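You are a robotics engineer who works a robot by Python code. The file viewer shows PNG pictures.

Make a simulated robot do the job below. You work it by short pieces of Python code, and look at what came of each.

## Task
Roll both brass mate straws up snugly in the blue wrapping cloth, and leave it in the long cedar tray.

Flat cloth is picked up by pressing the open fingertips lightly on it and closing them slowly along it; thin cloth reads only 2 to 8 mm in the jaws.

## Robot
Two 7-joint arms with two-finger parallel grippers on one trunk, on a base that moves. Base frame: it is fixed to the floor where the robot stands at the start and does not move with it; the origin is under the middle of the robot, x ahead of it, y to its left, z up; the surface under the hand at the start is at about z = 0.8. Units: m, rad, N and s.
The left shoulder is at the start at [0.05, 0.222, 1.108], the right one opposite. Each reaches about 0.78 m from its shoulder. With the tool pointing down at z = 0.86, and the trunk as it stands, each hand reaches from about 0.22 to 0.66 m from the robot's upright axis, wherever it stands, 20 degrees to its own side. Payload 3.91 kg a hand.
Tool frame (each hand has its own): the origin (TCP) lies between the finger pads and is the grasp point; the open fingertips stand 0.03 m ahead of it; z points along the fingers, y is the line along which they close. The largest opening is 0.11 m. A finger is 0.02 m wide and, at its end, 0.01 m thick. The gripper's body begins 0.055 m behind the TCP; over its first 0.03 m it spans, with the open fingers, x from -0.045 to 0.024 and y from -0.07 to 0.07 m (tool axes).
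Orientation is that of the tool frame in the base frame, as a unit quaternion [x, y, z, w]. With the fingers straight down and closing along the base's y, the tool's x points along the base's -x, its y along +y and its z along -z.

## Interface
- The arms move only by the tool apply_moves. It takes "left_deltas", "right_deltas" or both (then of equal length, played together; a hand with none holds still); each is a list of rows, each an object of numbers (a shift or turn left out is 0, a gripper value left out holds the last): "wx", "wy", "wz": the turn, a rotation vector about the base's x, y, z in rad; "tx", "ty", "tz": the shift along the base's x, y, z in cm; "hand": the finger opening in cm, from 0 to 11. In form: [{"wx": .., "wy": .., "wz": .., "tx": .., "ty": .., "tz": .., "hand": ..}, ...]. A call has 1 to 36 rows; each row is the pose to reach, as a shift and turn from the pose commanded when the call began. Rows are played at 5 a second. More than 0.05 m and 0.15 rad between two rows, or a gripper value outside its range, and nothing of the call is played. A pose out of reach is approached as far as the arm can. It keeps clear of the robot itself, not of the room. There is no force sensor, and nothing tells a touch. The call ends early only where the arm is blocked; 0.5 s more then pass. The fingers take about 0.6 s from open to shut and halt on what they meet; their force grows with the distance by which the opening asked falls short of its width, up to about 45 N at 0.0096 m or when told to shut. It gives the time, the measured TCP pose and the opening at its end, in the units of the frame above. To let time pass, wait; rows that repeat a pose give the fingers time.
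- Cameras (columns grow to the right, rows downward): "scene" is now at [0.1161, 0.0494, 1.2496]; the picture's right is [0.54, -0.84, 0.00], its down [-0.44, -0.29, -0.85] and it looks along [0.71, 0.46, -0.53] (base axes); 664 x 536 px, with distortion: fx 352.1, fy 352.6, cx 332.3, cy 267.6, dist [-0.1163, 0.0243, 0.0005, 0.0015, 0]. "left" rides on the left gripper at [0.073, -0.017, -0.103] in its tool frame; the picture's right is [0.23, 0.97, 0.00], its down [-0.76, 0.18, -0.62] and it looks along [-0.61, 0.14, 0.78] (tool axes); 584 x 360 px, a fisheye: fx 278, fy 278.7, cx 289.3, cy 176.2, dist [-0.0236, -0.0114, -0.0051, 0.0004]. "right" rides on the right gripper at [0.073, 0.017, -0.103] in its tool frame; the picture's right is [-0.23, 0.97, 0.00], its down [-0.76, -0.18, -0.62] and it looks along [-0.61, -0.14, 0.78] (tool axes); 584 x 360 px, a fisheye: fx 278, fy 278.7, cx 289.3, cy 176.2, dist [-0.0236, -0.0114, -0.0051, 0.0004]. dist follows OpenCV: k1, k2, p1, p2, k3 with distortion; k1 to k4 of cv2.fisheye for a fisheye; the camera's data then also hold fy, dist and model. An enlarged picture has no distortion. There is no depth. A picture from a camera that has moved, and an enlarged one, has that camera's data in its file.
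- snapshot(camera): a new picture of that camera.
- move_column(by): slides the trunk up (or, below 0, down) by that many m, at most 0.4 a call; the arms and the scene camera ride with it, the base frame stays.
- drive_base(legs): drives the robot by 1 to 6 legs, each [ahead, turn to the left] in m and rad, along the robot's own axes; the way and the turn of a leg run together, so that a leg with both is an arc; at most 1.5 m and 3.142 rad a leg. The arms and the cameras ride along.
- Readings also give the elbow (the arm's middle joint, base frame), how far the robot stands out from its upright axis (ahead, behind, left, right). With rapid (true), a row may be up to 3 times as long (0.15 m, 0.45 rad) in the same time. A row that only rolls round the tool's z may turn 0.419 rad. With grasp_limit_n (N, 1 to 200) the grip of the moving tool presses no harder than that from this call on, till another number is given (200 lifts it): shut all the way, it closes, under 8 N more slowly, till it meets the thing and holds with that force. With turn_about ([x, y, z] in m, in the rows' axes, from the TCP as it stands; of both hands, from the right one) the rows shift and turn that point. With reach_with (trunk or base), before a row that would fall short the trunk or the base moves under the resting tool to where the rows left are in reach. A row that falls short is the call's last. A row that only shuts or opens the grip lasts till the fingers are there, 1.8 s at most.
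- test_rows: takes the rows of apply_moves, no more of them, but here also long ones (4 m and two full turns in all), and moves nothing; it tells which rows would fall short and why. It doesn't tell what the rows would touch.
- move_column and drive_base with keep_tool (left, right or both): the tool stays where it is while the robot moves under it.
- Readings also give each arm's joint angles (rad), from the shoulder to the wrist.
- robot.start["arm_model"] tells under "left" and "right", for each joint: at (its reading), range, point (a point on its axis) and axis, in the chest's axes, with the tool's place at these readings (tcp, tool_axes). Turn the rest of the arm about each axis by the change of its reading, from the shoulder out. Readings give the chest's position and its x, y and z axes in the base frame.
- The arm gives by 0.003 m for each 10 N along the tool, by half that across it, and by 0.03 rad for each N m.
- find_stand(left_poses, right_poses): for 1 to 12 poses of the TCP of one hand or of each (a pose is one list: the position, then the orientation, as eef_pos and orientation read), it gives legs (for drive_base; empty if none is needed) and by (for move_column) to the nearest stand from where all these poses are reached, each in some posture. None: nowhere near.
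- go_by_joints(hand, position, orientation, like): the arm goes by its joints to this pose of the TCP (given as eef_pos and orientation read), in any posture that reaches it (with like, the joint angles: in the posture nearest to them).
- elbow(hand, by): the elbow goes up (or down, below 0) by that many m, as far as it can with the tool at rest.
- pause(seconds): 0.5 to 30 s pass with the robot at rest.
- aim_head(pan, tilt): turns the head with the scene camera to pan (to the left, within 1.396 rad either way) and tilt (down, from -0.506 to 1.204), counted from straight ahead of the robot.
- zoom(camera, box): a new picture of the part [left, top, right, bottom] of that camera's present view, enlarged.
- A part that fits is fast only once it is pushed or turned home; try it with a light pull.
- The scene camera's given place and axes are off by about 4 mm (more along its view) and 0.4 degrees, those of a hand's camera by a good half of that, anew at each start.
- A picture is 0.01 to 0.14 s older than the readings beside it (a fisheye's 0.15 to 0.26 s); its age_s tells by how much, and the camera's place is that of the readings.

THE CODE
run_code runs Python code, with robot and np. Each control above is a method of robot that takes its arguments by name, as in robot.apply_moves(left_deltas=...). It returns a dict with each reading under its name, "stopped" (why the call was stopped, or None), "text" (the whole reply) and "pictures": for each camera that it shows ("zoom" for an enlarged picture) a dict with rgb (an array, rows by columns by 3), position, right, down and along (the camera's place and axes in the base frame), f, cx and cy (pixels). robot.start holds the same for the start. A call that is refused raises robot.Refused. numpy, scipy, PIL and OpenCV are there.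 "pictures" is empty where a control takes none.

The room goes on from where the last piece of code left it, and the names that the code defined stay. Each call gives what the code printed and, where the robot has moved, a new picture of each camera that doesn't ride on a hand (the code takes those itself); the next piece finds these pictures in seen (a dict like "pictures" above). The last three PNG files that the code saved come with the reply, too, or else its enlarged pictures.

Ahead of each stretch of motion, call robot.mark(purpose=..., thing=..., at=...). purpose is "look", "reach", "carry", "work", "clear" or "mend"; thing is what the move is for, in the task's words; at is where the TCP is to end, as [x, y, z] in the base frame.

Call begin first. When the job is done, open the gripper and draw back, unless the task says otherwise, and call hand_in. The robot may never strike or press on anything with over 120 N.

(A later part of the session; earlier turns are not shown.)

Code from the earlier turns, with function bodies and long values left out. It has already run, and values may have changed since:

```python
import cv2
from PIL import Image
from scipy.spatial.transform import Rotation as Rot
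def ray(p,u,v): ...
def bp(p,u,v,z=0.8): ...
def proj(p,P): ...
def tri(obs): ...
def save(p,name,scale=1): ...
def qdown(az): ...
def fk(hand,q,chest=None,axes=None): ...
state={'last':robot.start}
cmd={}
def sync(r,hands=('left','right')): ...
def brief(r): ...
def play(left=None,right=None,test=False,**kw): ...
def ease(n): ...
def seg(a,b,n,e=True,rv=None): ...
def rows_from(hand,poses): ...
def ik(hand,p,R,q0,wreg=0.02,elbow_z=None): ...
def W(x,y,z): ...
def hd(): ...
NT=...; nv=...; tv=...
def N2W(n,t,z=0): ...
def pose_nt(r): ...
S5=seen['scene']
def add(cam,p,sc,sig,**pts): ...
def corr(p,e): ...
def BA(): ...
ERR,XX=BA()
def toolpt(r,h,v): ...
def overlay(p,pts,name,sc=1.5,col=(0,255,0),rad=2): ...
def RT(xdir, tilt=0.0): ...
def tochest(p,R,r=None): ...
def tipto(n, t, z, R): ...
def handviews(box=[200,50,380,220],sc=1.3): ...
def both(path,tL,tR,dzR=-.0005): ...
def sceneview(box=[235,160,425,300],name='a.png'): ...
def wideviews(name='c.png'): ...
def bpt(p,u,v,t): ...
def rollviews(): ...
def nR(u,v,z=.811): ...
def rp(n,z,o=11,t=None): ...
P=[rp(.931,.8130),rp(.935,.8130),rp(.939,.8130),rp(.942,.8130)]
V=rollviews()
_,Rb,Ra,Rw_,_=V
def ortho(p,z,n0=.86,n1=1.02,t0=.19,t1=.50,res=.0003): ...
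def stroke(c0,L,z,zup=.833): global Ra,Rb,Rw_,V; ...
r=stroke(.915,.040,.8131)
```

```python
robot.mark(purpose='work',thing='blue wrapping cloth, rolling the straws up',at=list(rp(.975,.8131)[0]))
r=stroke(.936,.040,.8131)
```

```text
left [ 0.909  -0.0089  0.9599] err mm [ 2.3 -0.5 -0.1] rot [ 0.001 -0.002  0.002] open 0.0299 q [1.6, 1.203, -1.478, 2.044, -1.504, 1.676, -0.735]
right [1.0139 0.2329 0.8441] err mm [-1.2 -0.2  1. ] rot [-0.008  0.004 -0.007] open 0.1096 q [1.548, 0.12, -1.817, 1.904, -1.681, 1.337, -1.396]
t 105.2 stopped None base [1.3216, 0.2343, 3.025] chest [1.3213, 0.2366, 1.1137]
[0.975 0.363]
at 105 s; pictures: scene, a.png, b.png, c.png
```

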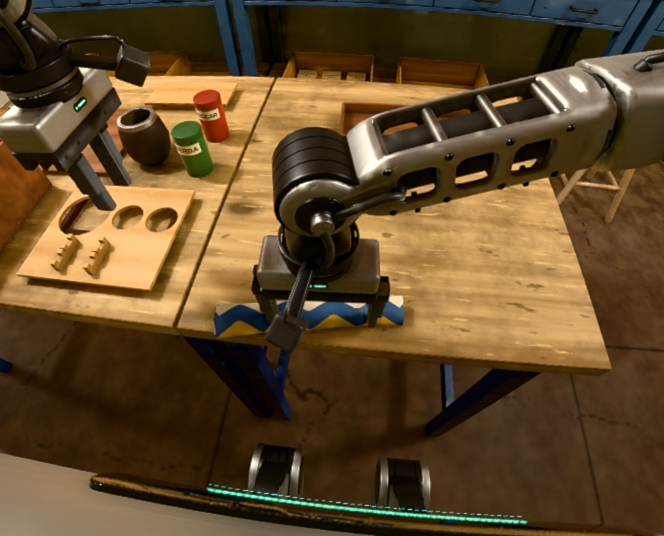

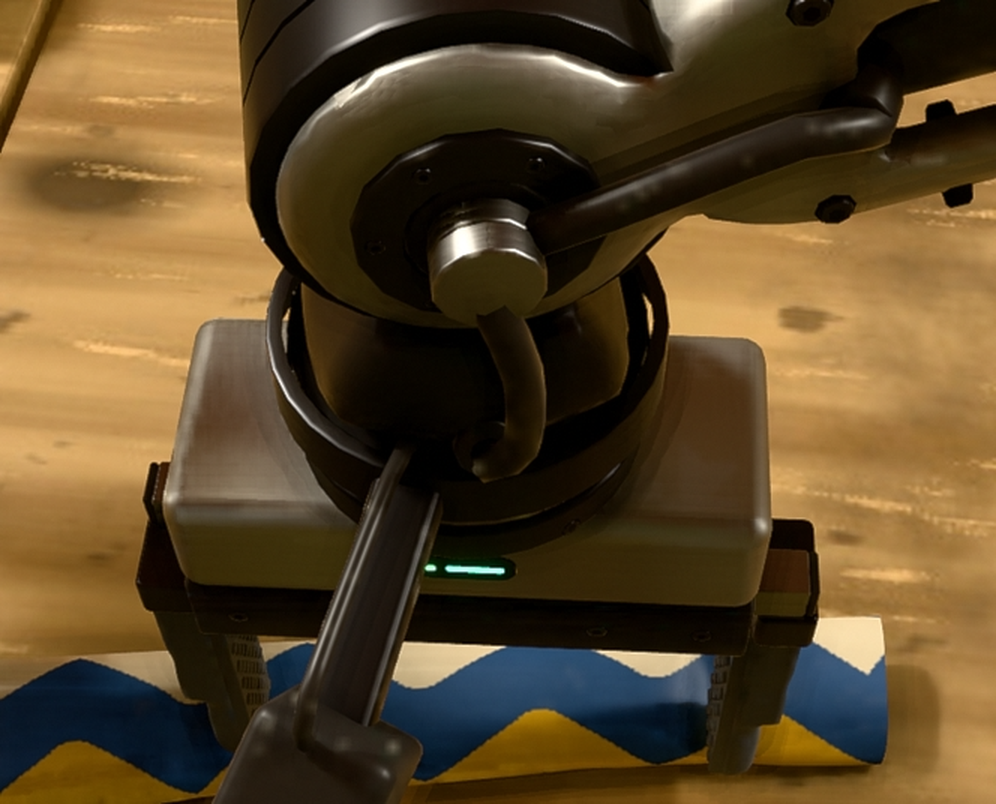

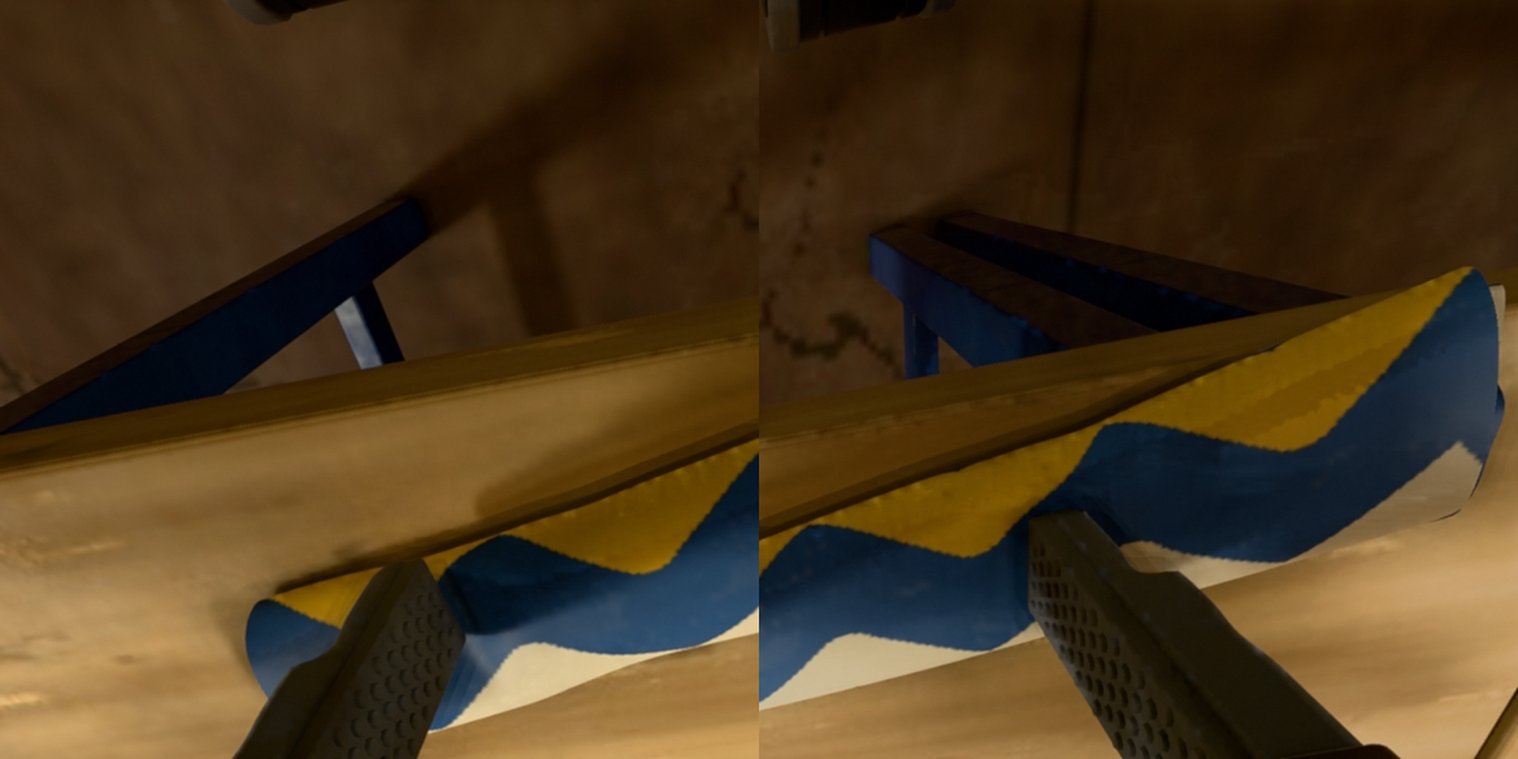

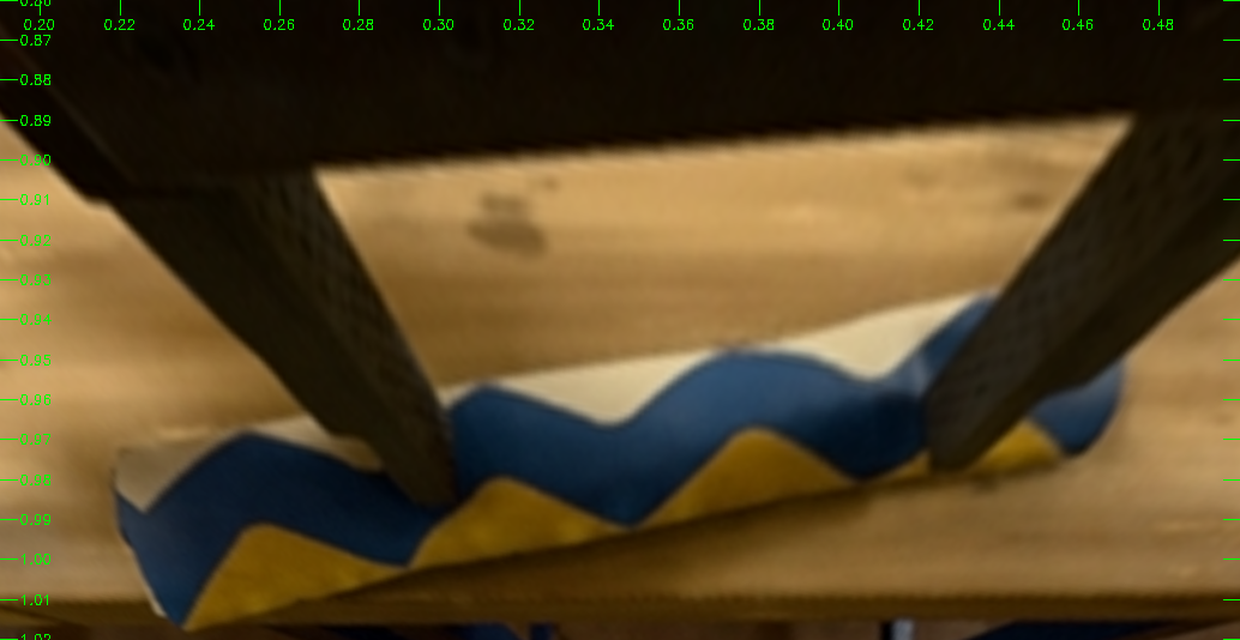

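```python
yaw=np.radians(10);RG=Rot.from_rotvec([0,0,yaw])*RT(-1)
hov=N2W(.969,.345,.880)
robot.mark(purpose='reach',thing='rolled cloth with the straws',at=list(N2W(.969,.345,.832)))
p=cmd['right'][0];Rc_=cmd['right'][1]
P=[(p+[0,0,.006],Rc_,11),(p+[0,0,.018],Rc_,11),(p+[0,0,.03],Rc_,11)]
P+=seg(P[-1],(hov,RG,6.0),13)
r=play(right=P)
Zp=sceneview([200,255,425,360],'a.png')
Rw_=robot.zoom(camera='right',box=[0,0,584,360])['pictures']['zoom'];save(ortho(Rw_,.808,n0=.89,n1=1.05),'b.png',1.2)
Rf=robot.snapshot(camera='right')['pictures']['right'];save(Rf,'c.png',1.8)
```

```text
left [ 0.9089 -0.009   0.9599] err mm [ 2.2 -0.6 -0.1] rot [ 0.001 -0.002  0.002] open 0.0299 q [1.6, 1.201, -1.463, 2.042, -1.497, 1.689, -0.735]
right [1.0063 0.2156 0.88  ] err mm [0.6 0.  0. ] rot [ 0.001 -0.001 -0.004] open 0.0605 q [1.607, 0.072, -1.731, 1.847, -1.576, 1.412, 0.044]
t 109.1 stopped None base [1.3216, 0.2343, 3.025] chest [1.3203, 0.2356, 1.1089]
at 109 s; pictures: scene, a.png, b.png, c.png
```

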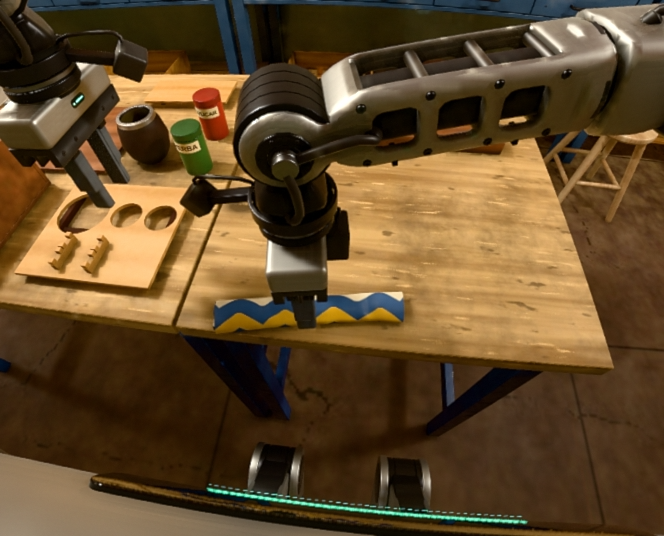

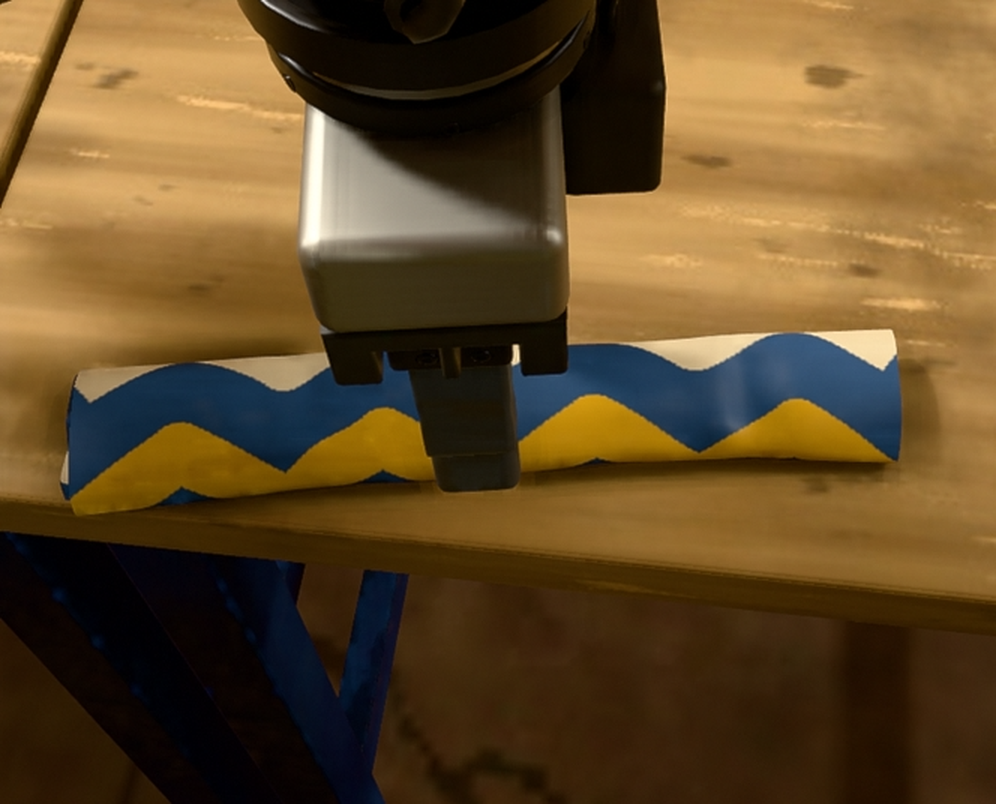

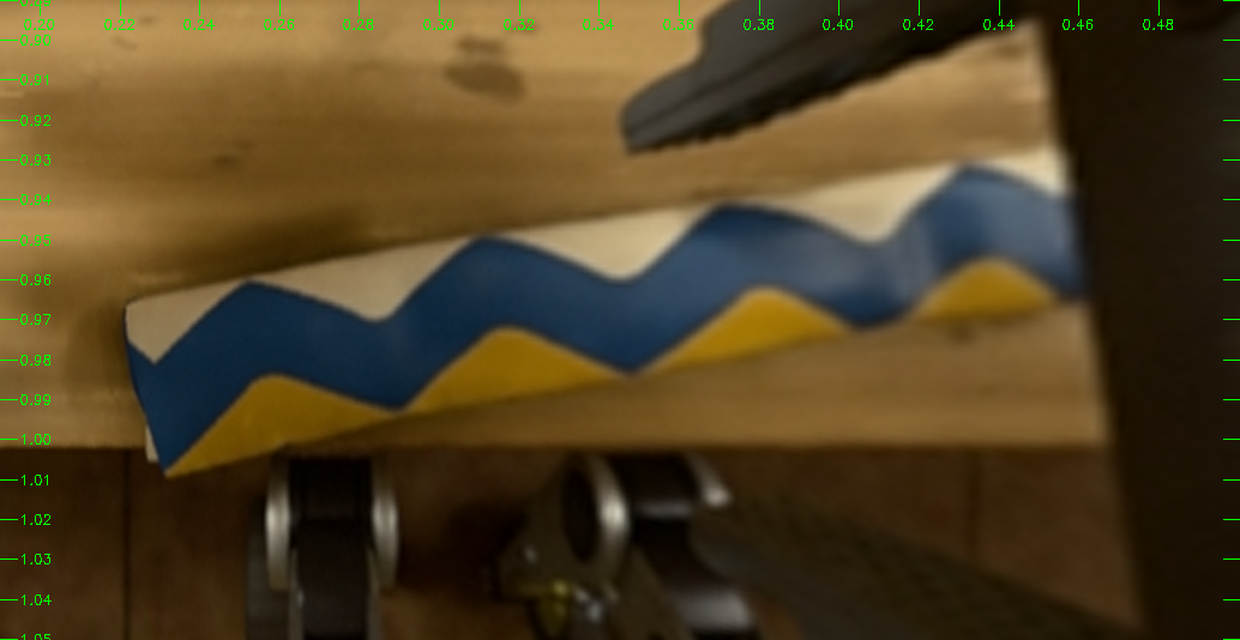

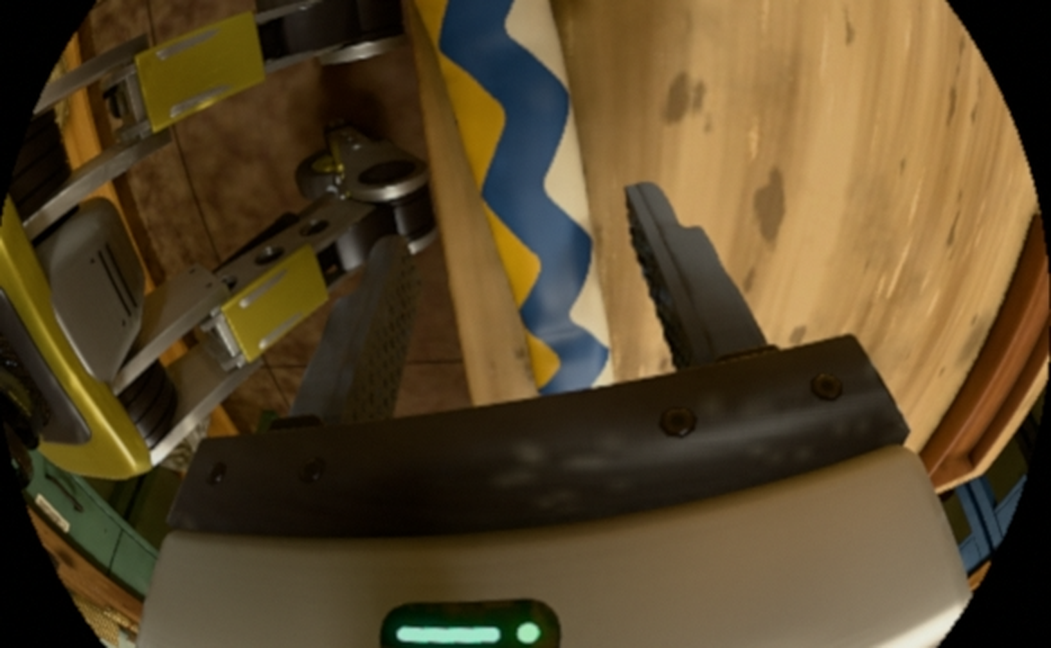

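```python
S5c=corr(S5,ERR['scene'])
im=Image.fromarray(S5['rgb']).crop((325,85,525,170)).resize((1200,510),Image.LANCZOS);im.save('a.png')
print([NT(bp(S5c,u,v,.828)) for u,v in [(341.5,101),(492.5,109),(504.5,146.5),(339,135.5)]])
r=state['last']
for th in (30,35,40):
    h=r['robot x, y, heading'][2]+np.radians(th)
    fake={'chest position':r['chest position'],'chest axes':Rot.from_rotvec([0,0,h]).as_matrix().T}
    for nm,p,R in (('pick',N2W(.965,.345,.832),RG),('over',N2W(.557,.50,.89),Rot.from_rotvec([0,0,.047])*RT(-1)),('place',N2W(.552,.50,.84),Rot.from_rotvec([0,0,.047])*RT(-1))):
        q,e1,e2,el=ik('right',*tochest(p,R,fake),np.array([1.5,.4,-1.6,1.5,-1.6,1.45,-.5]))
        print(th,nm,np.round(q,2),round(e1,4),round(e2,3))
```

```text
[array([0.501, 0.339]), array([0.481, 0.646]), array([0.606, 0.646]), array([0.618, 0.345])]
30 pick [ 1.35  0.68 -1.68  2.25 -1.87  1.48  0.38] 0.0 0.0
30 over [ 1.52  0.72 -1.58  0.63 -1.56  1.51 -1.17] 0.0001 0.0
30 place [ 1.42  0.64 -1.57  0.47 -1.55  1.42 -1.25] 0.0001 0.001
35 pick [ 1.33  0.79 -1.68  2.32 -1.89  1.48  0.44] 0.0 0.0
35 over [ 1.52  0.92 -1.58  0.81 -1.56  1.51 -1.1 ] 0.0 0.0
35 place [ 1.41  0.86 -1.58  0.7  -1.54  1.41 -1.16] 0.0 0.0
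40 pick [ 1.31  0.9  -1.69  2.39 -1.91  1.48  0.48] 0.0 0.0
40 over [ 1.51  1.1  -1.58  0.94 -1.55  1.5  -1.06] 0.0 0.0
40 place [ 1.4   1.04 -1.59  0.85 -1.53  1.39 -1.11] 0.0 0.0
at 109 s; pictures: a.png
```

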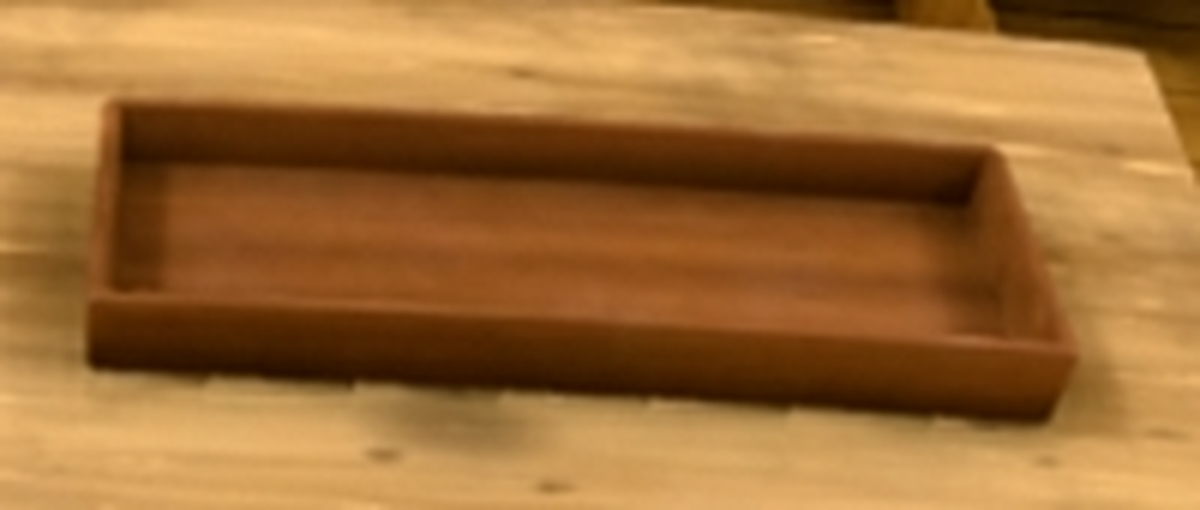

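```python
r=robot.drive_base(legs=[[0.0,0.61]],keep_tool='right')
gl=cmd['left'][2];sync(r);cmd['right'][2]=6.0
brief(r);print(pose_nt(r),NT(r['right_eef_pos']))
r=robot.aim_head(pan=-0.66,tilt=0.92);state['last']=r
Rw_=robot.zoom(camera='right',box=[0,0,584,360])['pictures']['zoom'];save(ortho(Rw_,.808,n0=.89,n1=1.05),'b.png',1.2)
```

```text
left [ 1.1228 -0.2002  0.9602] err mm [0. 0. 0.] rot [0. 0. 0.] open 0.0299 q [1.597, 1.203, -1.449, 2.044, -1.494, 1.696, -0.737]
right [1.0052 0.2155 0.8798] err mm [0. 0. 0.] rot [0. 0. 0.] open 0.0605 q [1.66, 0.764, -1.815, 2.374, -1.66, 1.4, 0.485]
t 114.8 stopped None base [1.3212, 0.2332, -2.659] chest [1.3204, 0.2357, 1.1076]
(array([1.279, 0.404]), np.float64(-144.84947772528588)) [0.968 0.345]
at 116 s; pictures: scene, b.png
```

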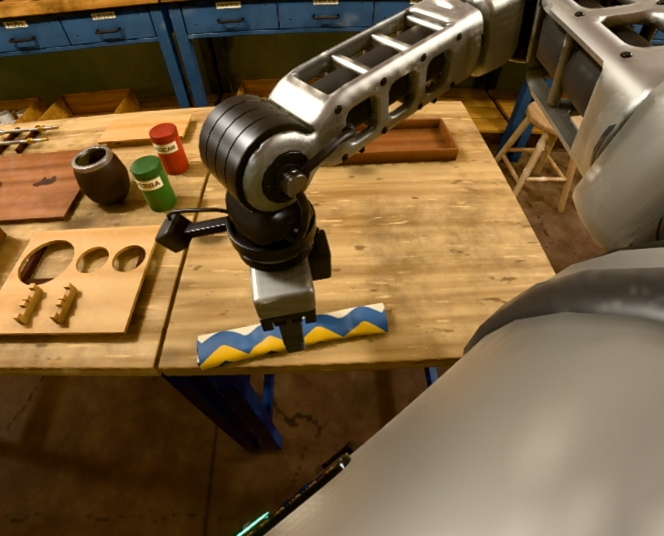

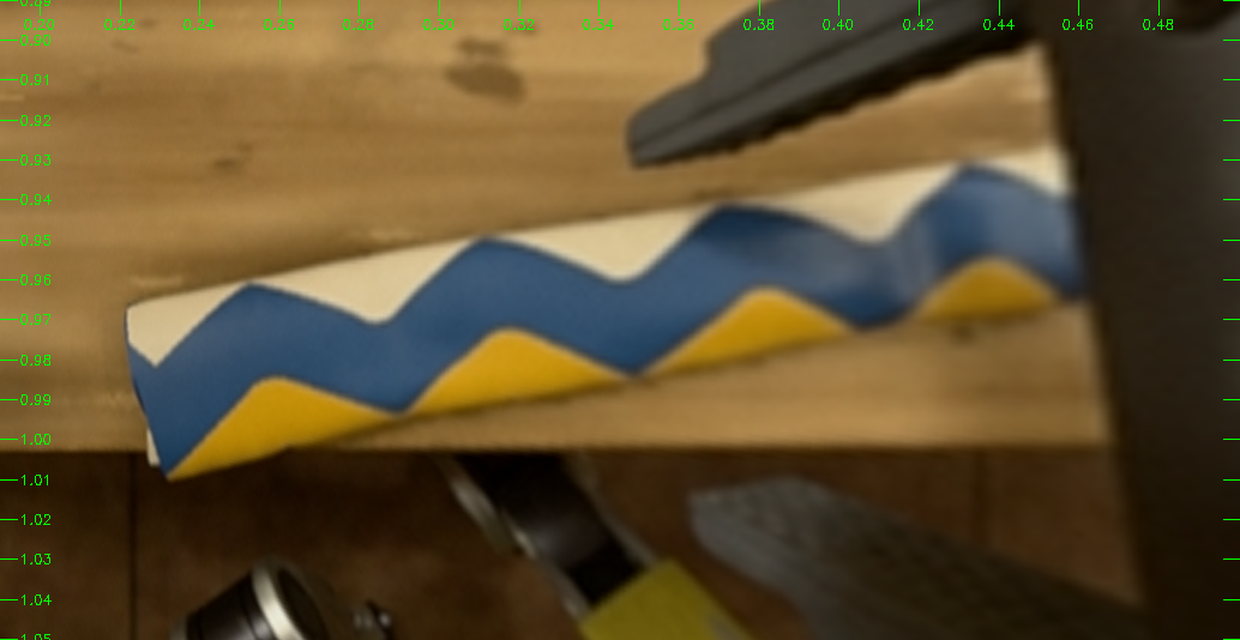

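```python
RG=Rot.from_rotvec([0,0,np.radians(9.6)])*RT(-1)
g=N2W(.9640,.347,.8320)
robot.mark(purpose='reach',thing='rolled cloth with the straws',at=list(g))
P=[(g+[0,0,h],RG,o) for h,o in ((.036,5.8),(.02,5.5),(.008,5.2),(.001,5.2),(0,5.2))]
r=play(right=P);print(NT(r['right_eef_pos']))
def gripviews():
    Z=sceneview([185,270,405,385],'a.png')
    Rw=robot.zoom(camera='right',box=[0,0,584,360])['pictures']['zoom'];save(Rw['rgb'][:340,130:440],'b.png',2.8)
    Rz=robot.zoom(camera='right',box=[190,30,390,210])['pictures']['zoom'];save(Rz,'c.png',1.5)
    return Z,Rw,Rz
G=gripviews()
```

```text
left [ 1.1229 -0.2001  0.9601] err mm [ 0.1  0.1 -0.1] rot [ 0.002 -0.001 -0.   ] open 0.0299 q [1.597, 1.203, -1.449, 2.044, -1.494, 1.695, -0.737]
right [1.0016 0.2192 0.8323] err mm [0.6 1.  0.3] rot [0.001 0.001 0.003] open 0.0521 q [1.546, 0.761, -1.897, 2.327, -1.824, 1.337, 0.476]
t 117.5 stopped None base [1.3212, 0.2332, -2.659] chest [1.3204, 0.2356, 1.1076]
[0.964 0.348]
at 118 s; pictures: scene, a.png, b.png, c.png
```

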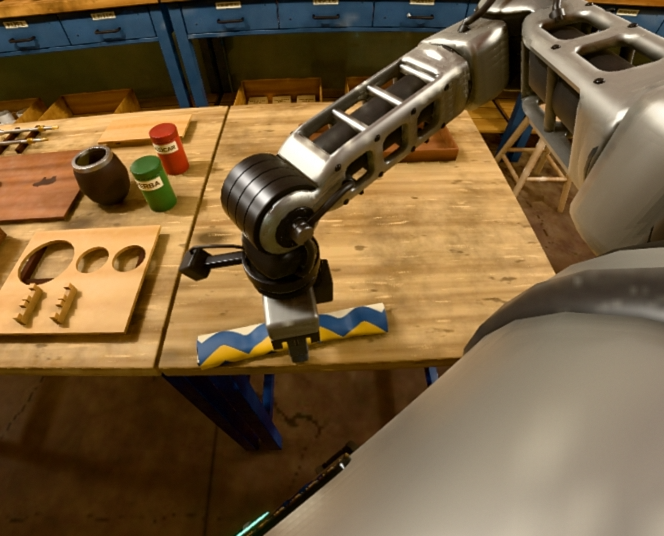

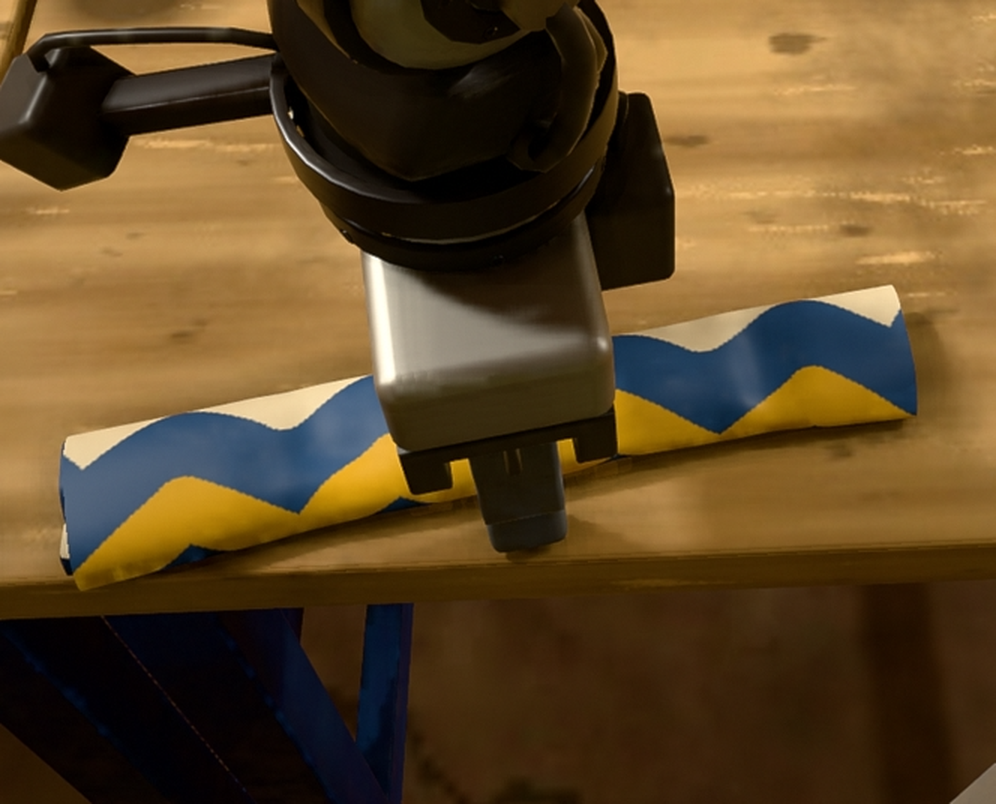

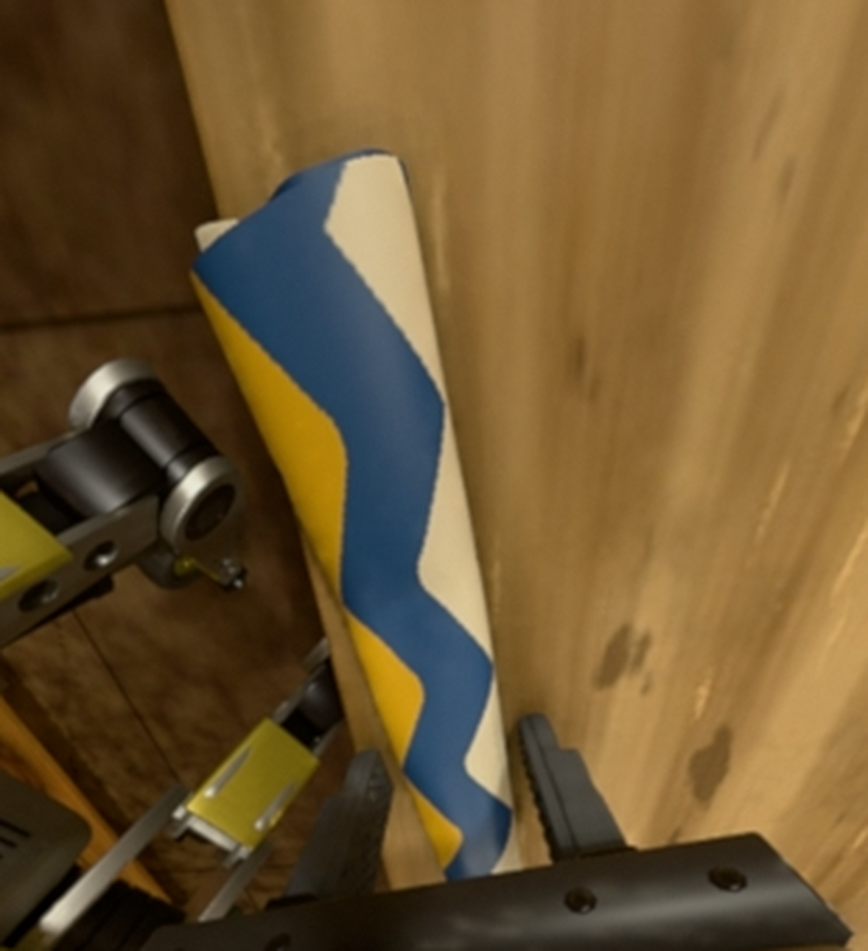

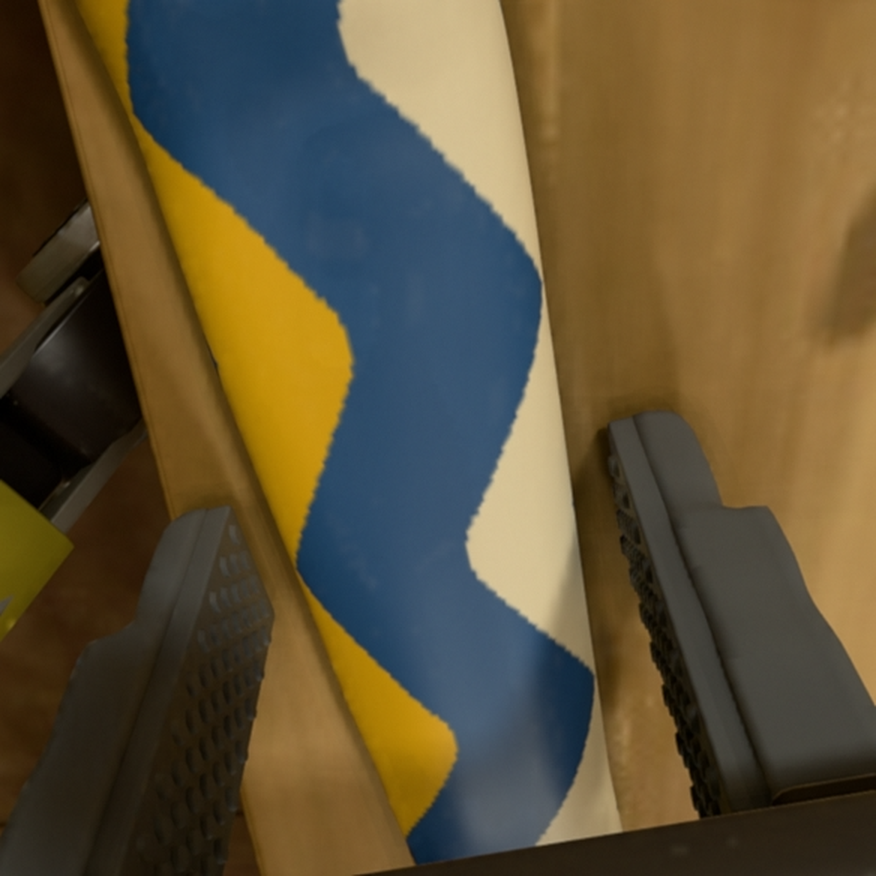

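```python
P=[(g-nv*d,RG,o) for d,o in ((.0005,4.6),(.001,4.0),(.0015,3.5),(.002,3.0),(.0025,2.5),(.0025,2.0),(.0025,0))]
r=play(right=P,grasp_limit_n=10);print(NT(r['right_eef_pos']))
G=gripviews()
```

```text
left [ 1.1229 -0.2001  0.9602] err mm [0.1 0.1 0. ] rot [ 0.002 -0.001 -0.   ] open 0.0299 q [1.597, 1.203, -1.449, 2.044, -1.494, 1.695, -0.737]
right [0.9994 0.2196 0.8336] err mm [0.8 1.1 1.6] rot [-0.    -0.    -0.003] open 0.0116 q [1.548, 0.766, -1.894, 2.323, -1.822, 1.339, 0.475]
t 120.9 stopped None base [1.3212, 0.2332, -2.659] chest [1.3205, 0.2356, 1.1077]
[0.962 0.348]
at 121 s; pictures: scene, a.png, b.png, c.png
```

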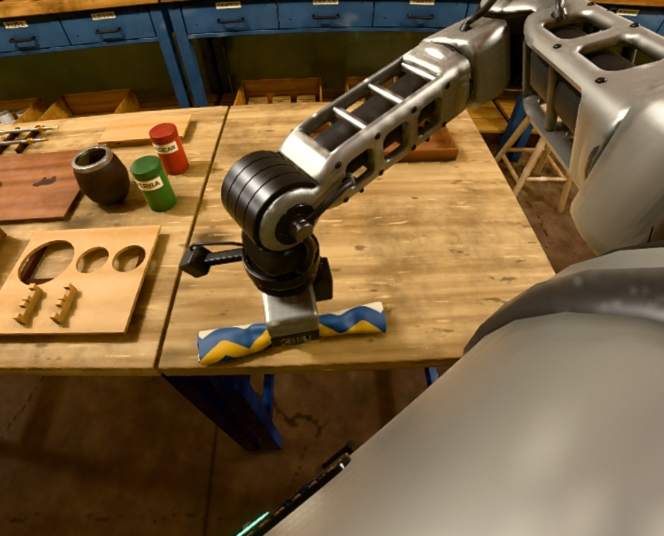

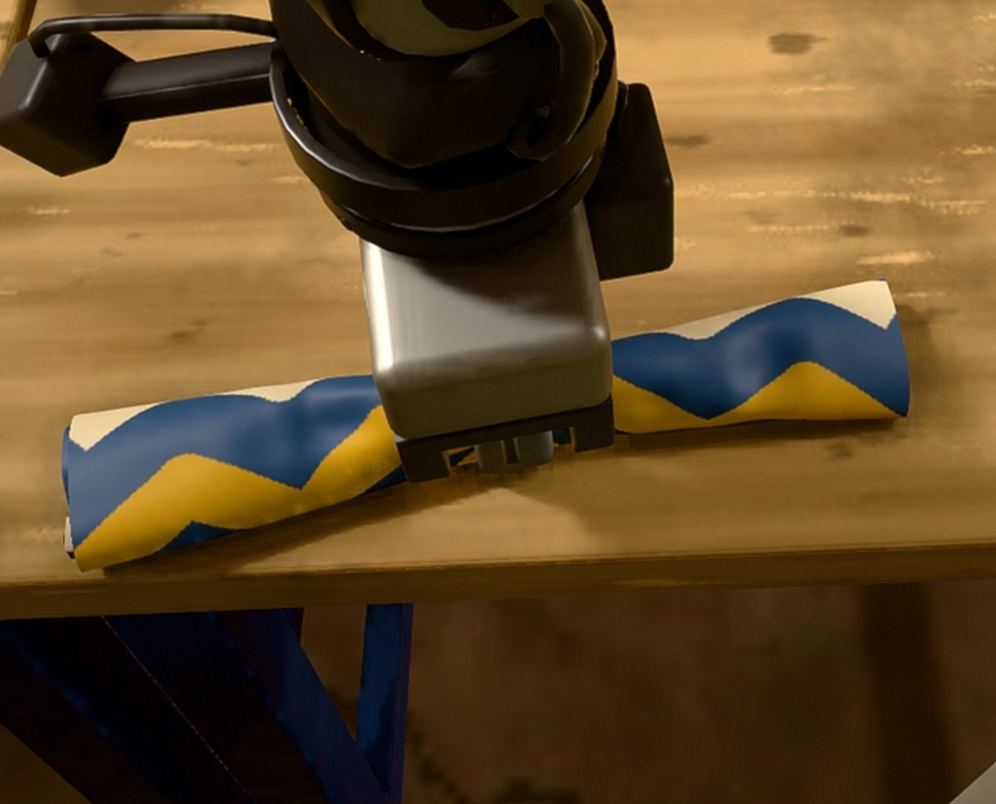

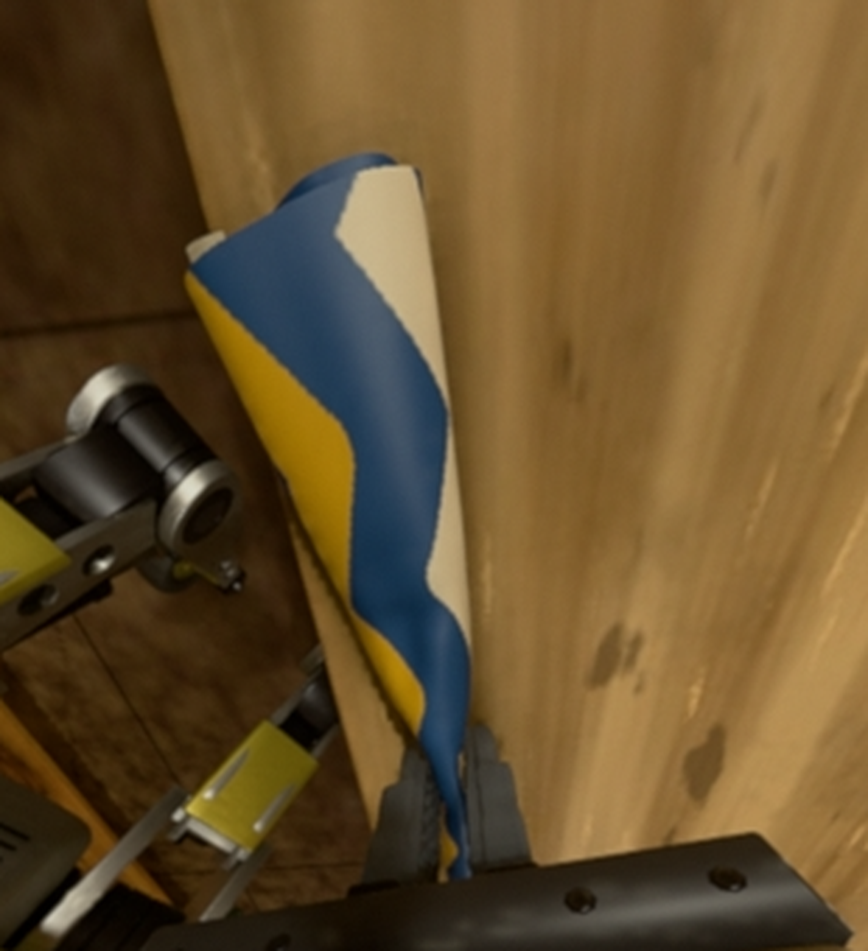

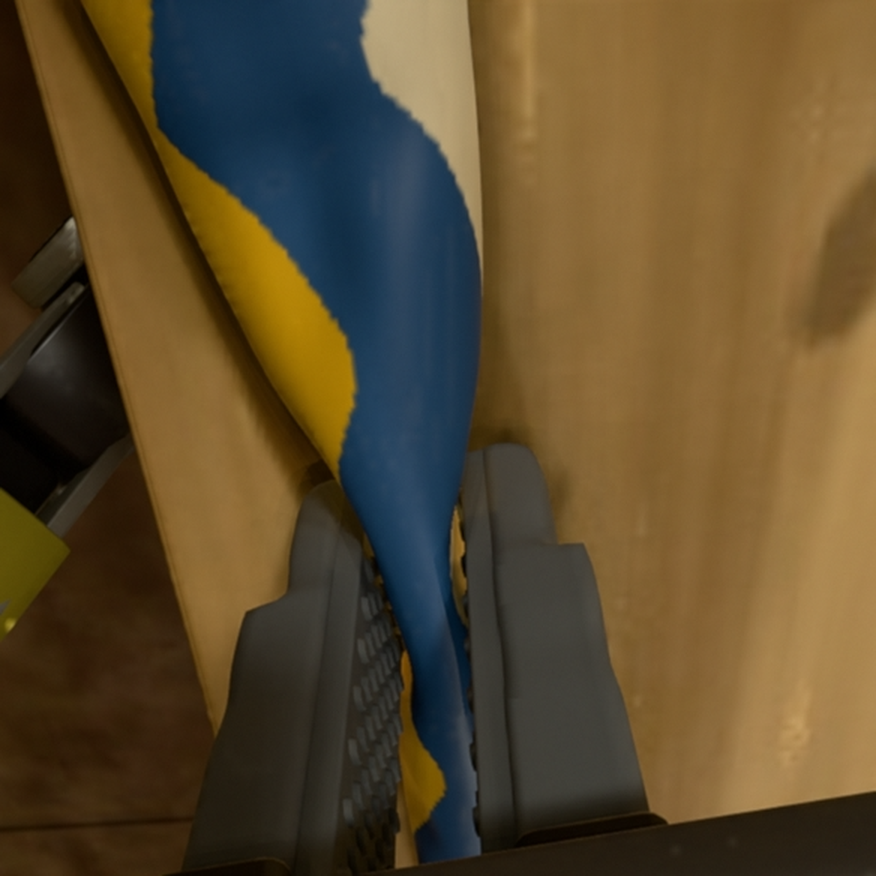

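```python
place=N2W(.553,.495,.841)
robot.mark(purpose='carry',thing='rolled cloth with the straws',at=list(place))
p=cmd['right'][0]
P=[(p+[0,0,.004],RG,0),(p-nv*.004+[0,0,.012],RG,0),(p-nv*.014+[0,0,.022],RG,0),(p-nv*.03+[0,0,.032],RG,0),(p-nv*.05+[0,0,.04],RG,0)]
r=play(right=P);print(NT(r['right_eef_pos']))
Z=sceneview([185,225,415,350],'a.png')
Rw_=robot.zoom(camera='right',box=[0,0,584,360])['pictures']['zoom'];save(Rw_['rgb'][:340,130:440],'b.png',2.8)
```

```text
left [ 1.1228 -0.2001  0.9601] err mm [ 0.   0.1 -0.1] rot [ 0.002 -0.001 -0.   ] open 0.0299 q [1.597, 1.203, -1.449, 2.044, -1.494, 1.695, -0.737]
right [0.979  0.2221 0.8599] err mm [ 30.   -3.  -12.1] rot [-0.    -0.    -0.003] open 0.0101 q [1.609, 0.822, -1.843, 2.304, -1.717, 1.372, 0.379]
t 122.4 stopped stopped in row 5 (right hand): the arm was blocked; the commanded pose is now the measured one base [1.3212, 0.2332, -2.659] chest [1.3204, 0.2356, 1.1076]
t: 122.4
left_eef_pos: [1.1228, -0.2001, 0.9601]
left_orientation: [0.519, 0.855, 0.001, -0.001]
left_opening: 0.0299
left_joint angles: [1.597, 1.203, -1.449, 2.044, -1.494, 1.695, -0.737]
left_elbow: [1.3978, -0.2809, 1.1135]
right_eef_pos: [0.979, 0.2221, 0.8599]
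right_orientation: [0.719, -0.695, 0.0, 0.0]
right_opening: 0.0101
right_joint angles: [1.609, 0.822, -1.843, 2.304, -1.717, 1.372, 0.379]
right_elbow: [0.8867, 0.4881, 1.1072]
right joints allow a turn about the tool's z of: [2.618, -3.316]
trunk travel left (down, up): [-0.348, 0.134]
robot x, y, heading: [1.3212, 0.2332, -2.659]
stands out: [0.436, 0.293, 0.557, 0.492]
chest position: [1.3204, 0.2356, 1.1076]
chest axes: [[-0.8829, -0.4697, -0.0001], [0.4697, -0.8829, 0.0], [-0.0001, 0.0, 1.0]]
head pan, tilt: [-0.661, 0.92]
stopped in row 5 (right hand): the arm was blocked; the commanded pose is now the measured one
[0.942 0.348]
at 123 s; pictures: scene, a.png, b.png
```

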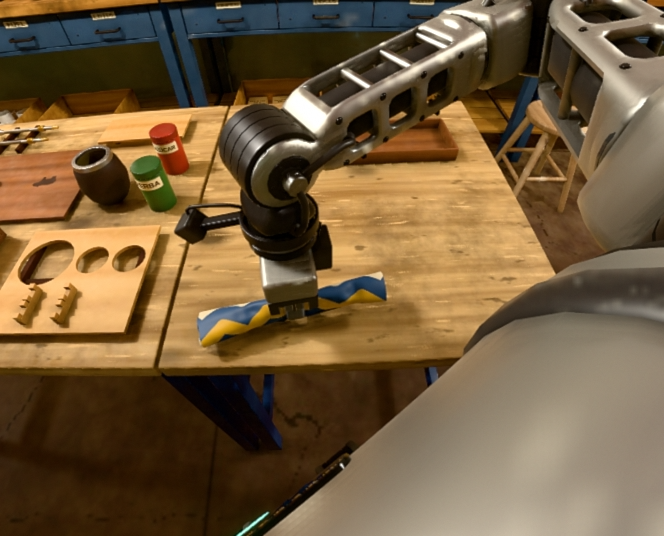

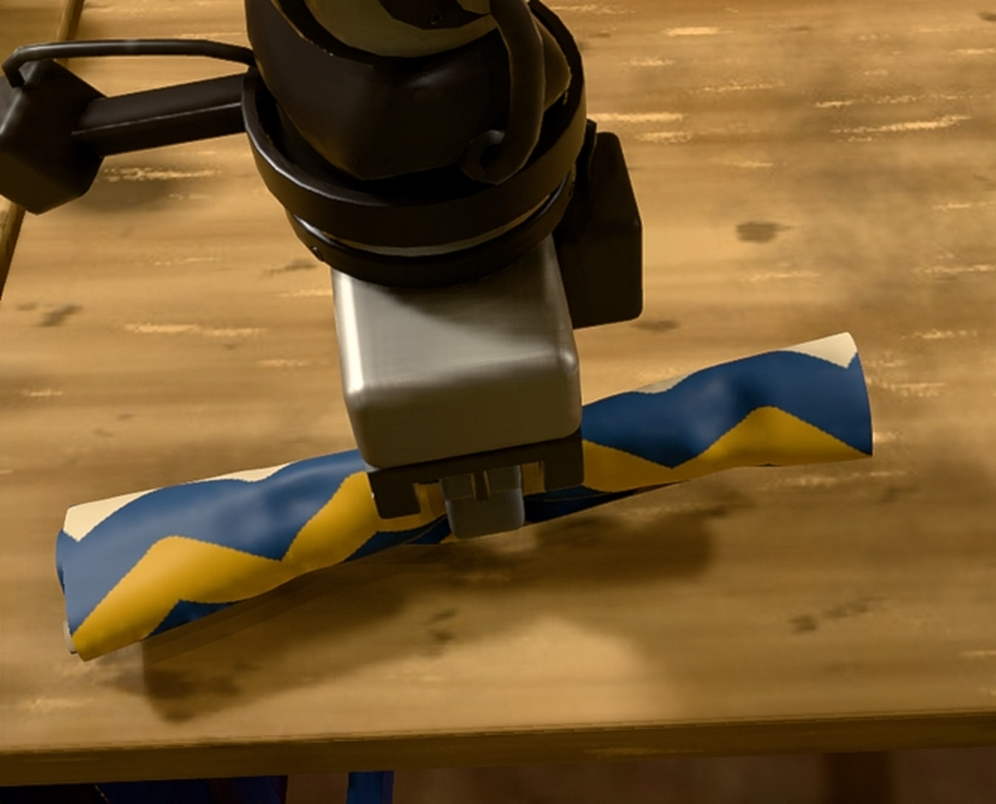

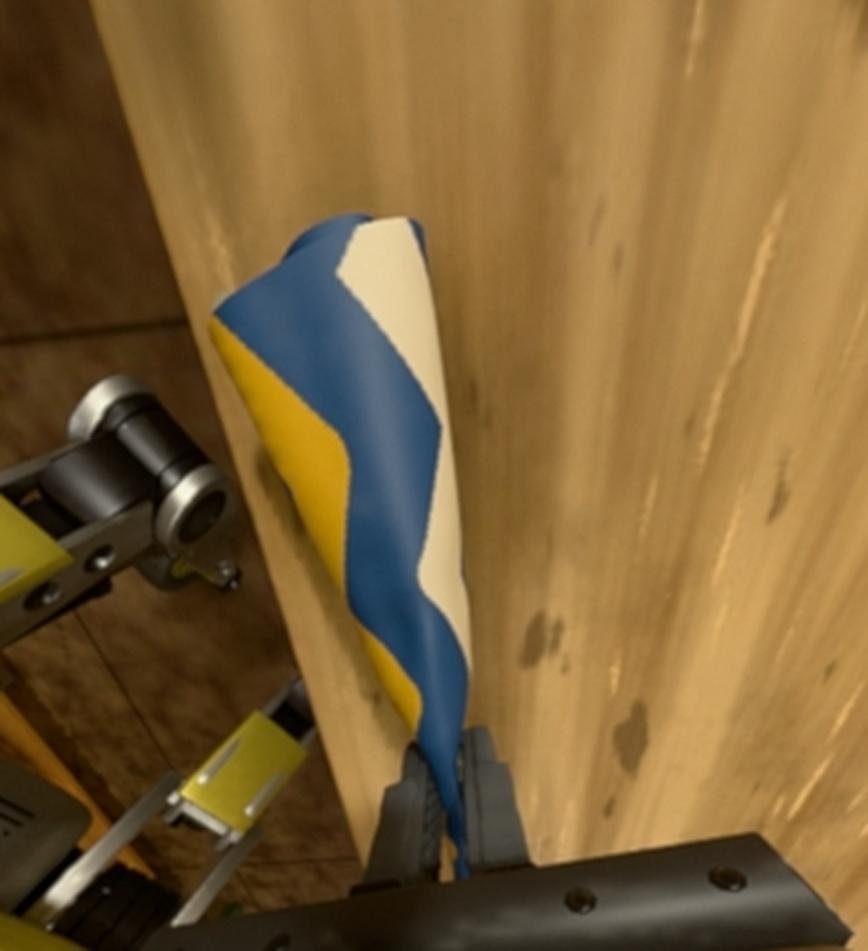

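```python
sync(r,('right',));cmd['right'][2]=0
Za_=sceneview([190,280,290,360],'a.png');Zb_=sceneview([295,255,395,335],'b.png')
Lw=robot.zoom(camera='left',box=[0,0,584,360])['pictures']['zoom'];save(Lw,'c.png',1.6)
RT2=Rot.from_rotvec([0,0,.05])*RT(-1)
hov=N2W(.570,.494,.895)
P=seg(cmd['right'],(hov,RT2,0),16)
p0=cmd['right'][0];P=[(np.array([p[0],p[1],p0[2]+(hov[2]-p0[2])*min(1,(i+1)/7)]),R,g_) for i,(p,R,g_) in enumerate(P)]
play(right=P+[(N2W(.552,.494,.841),RT2,0)],test=True)
```

```text
every row is in reach
at 123 s; pictures: scene, a.png, b.png, c.png
```

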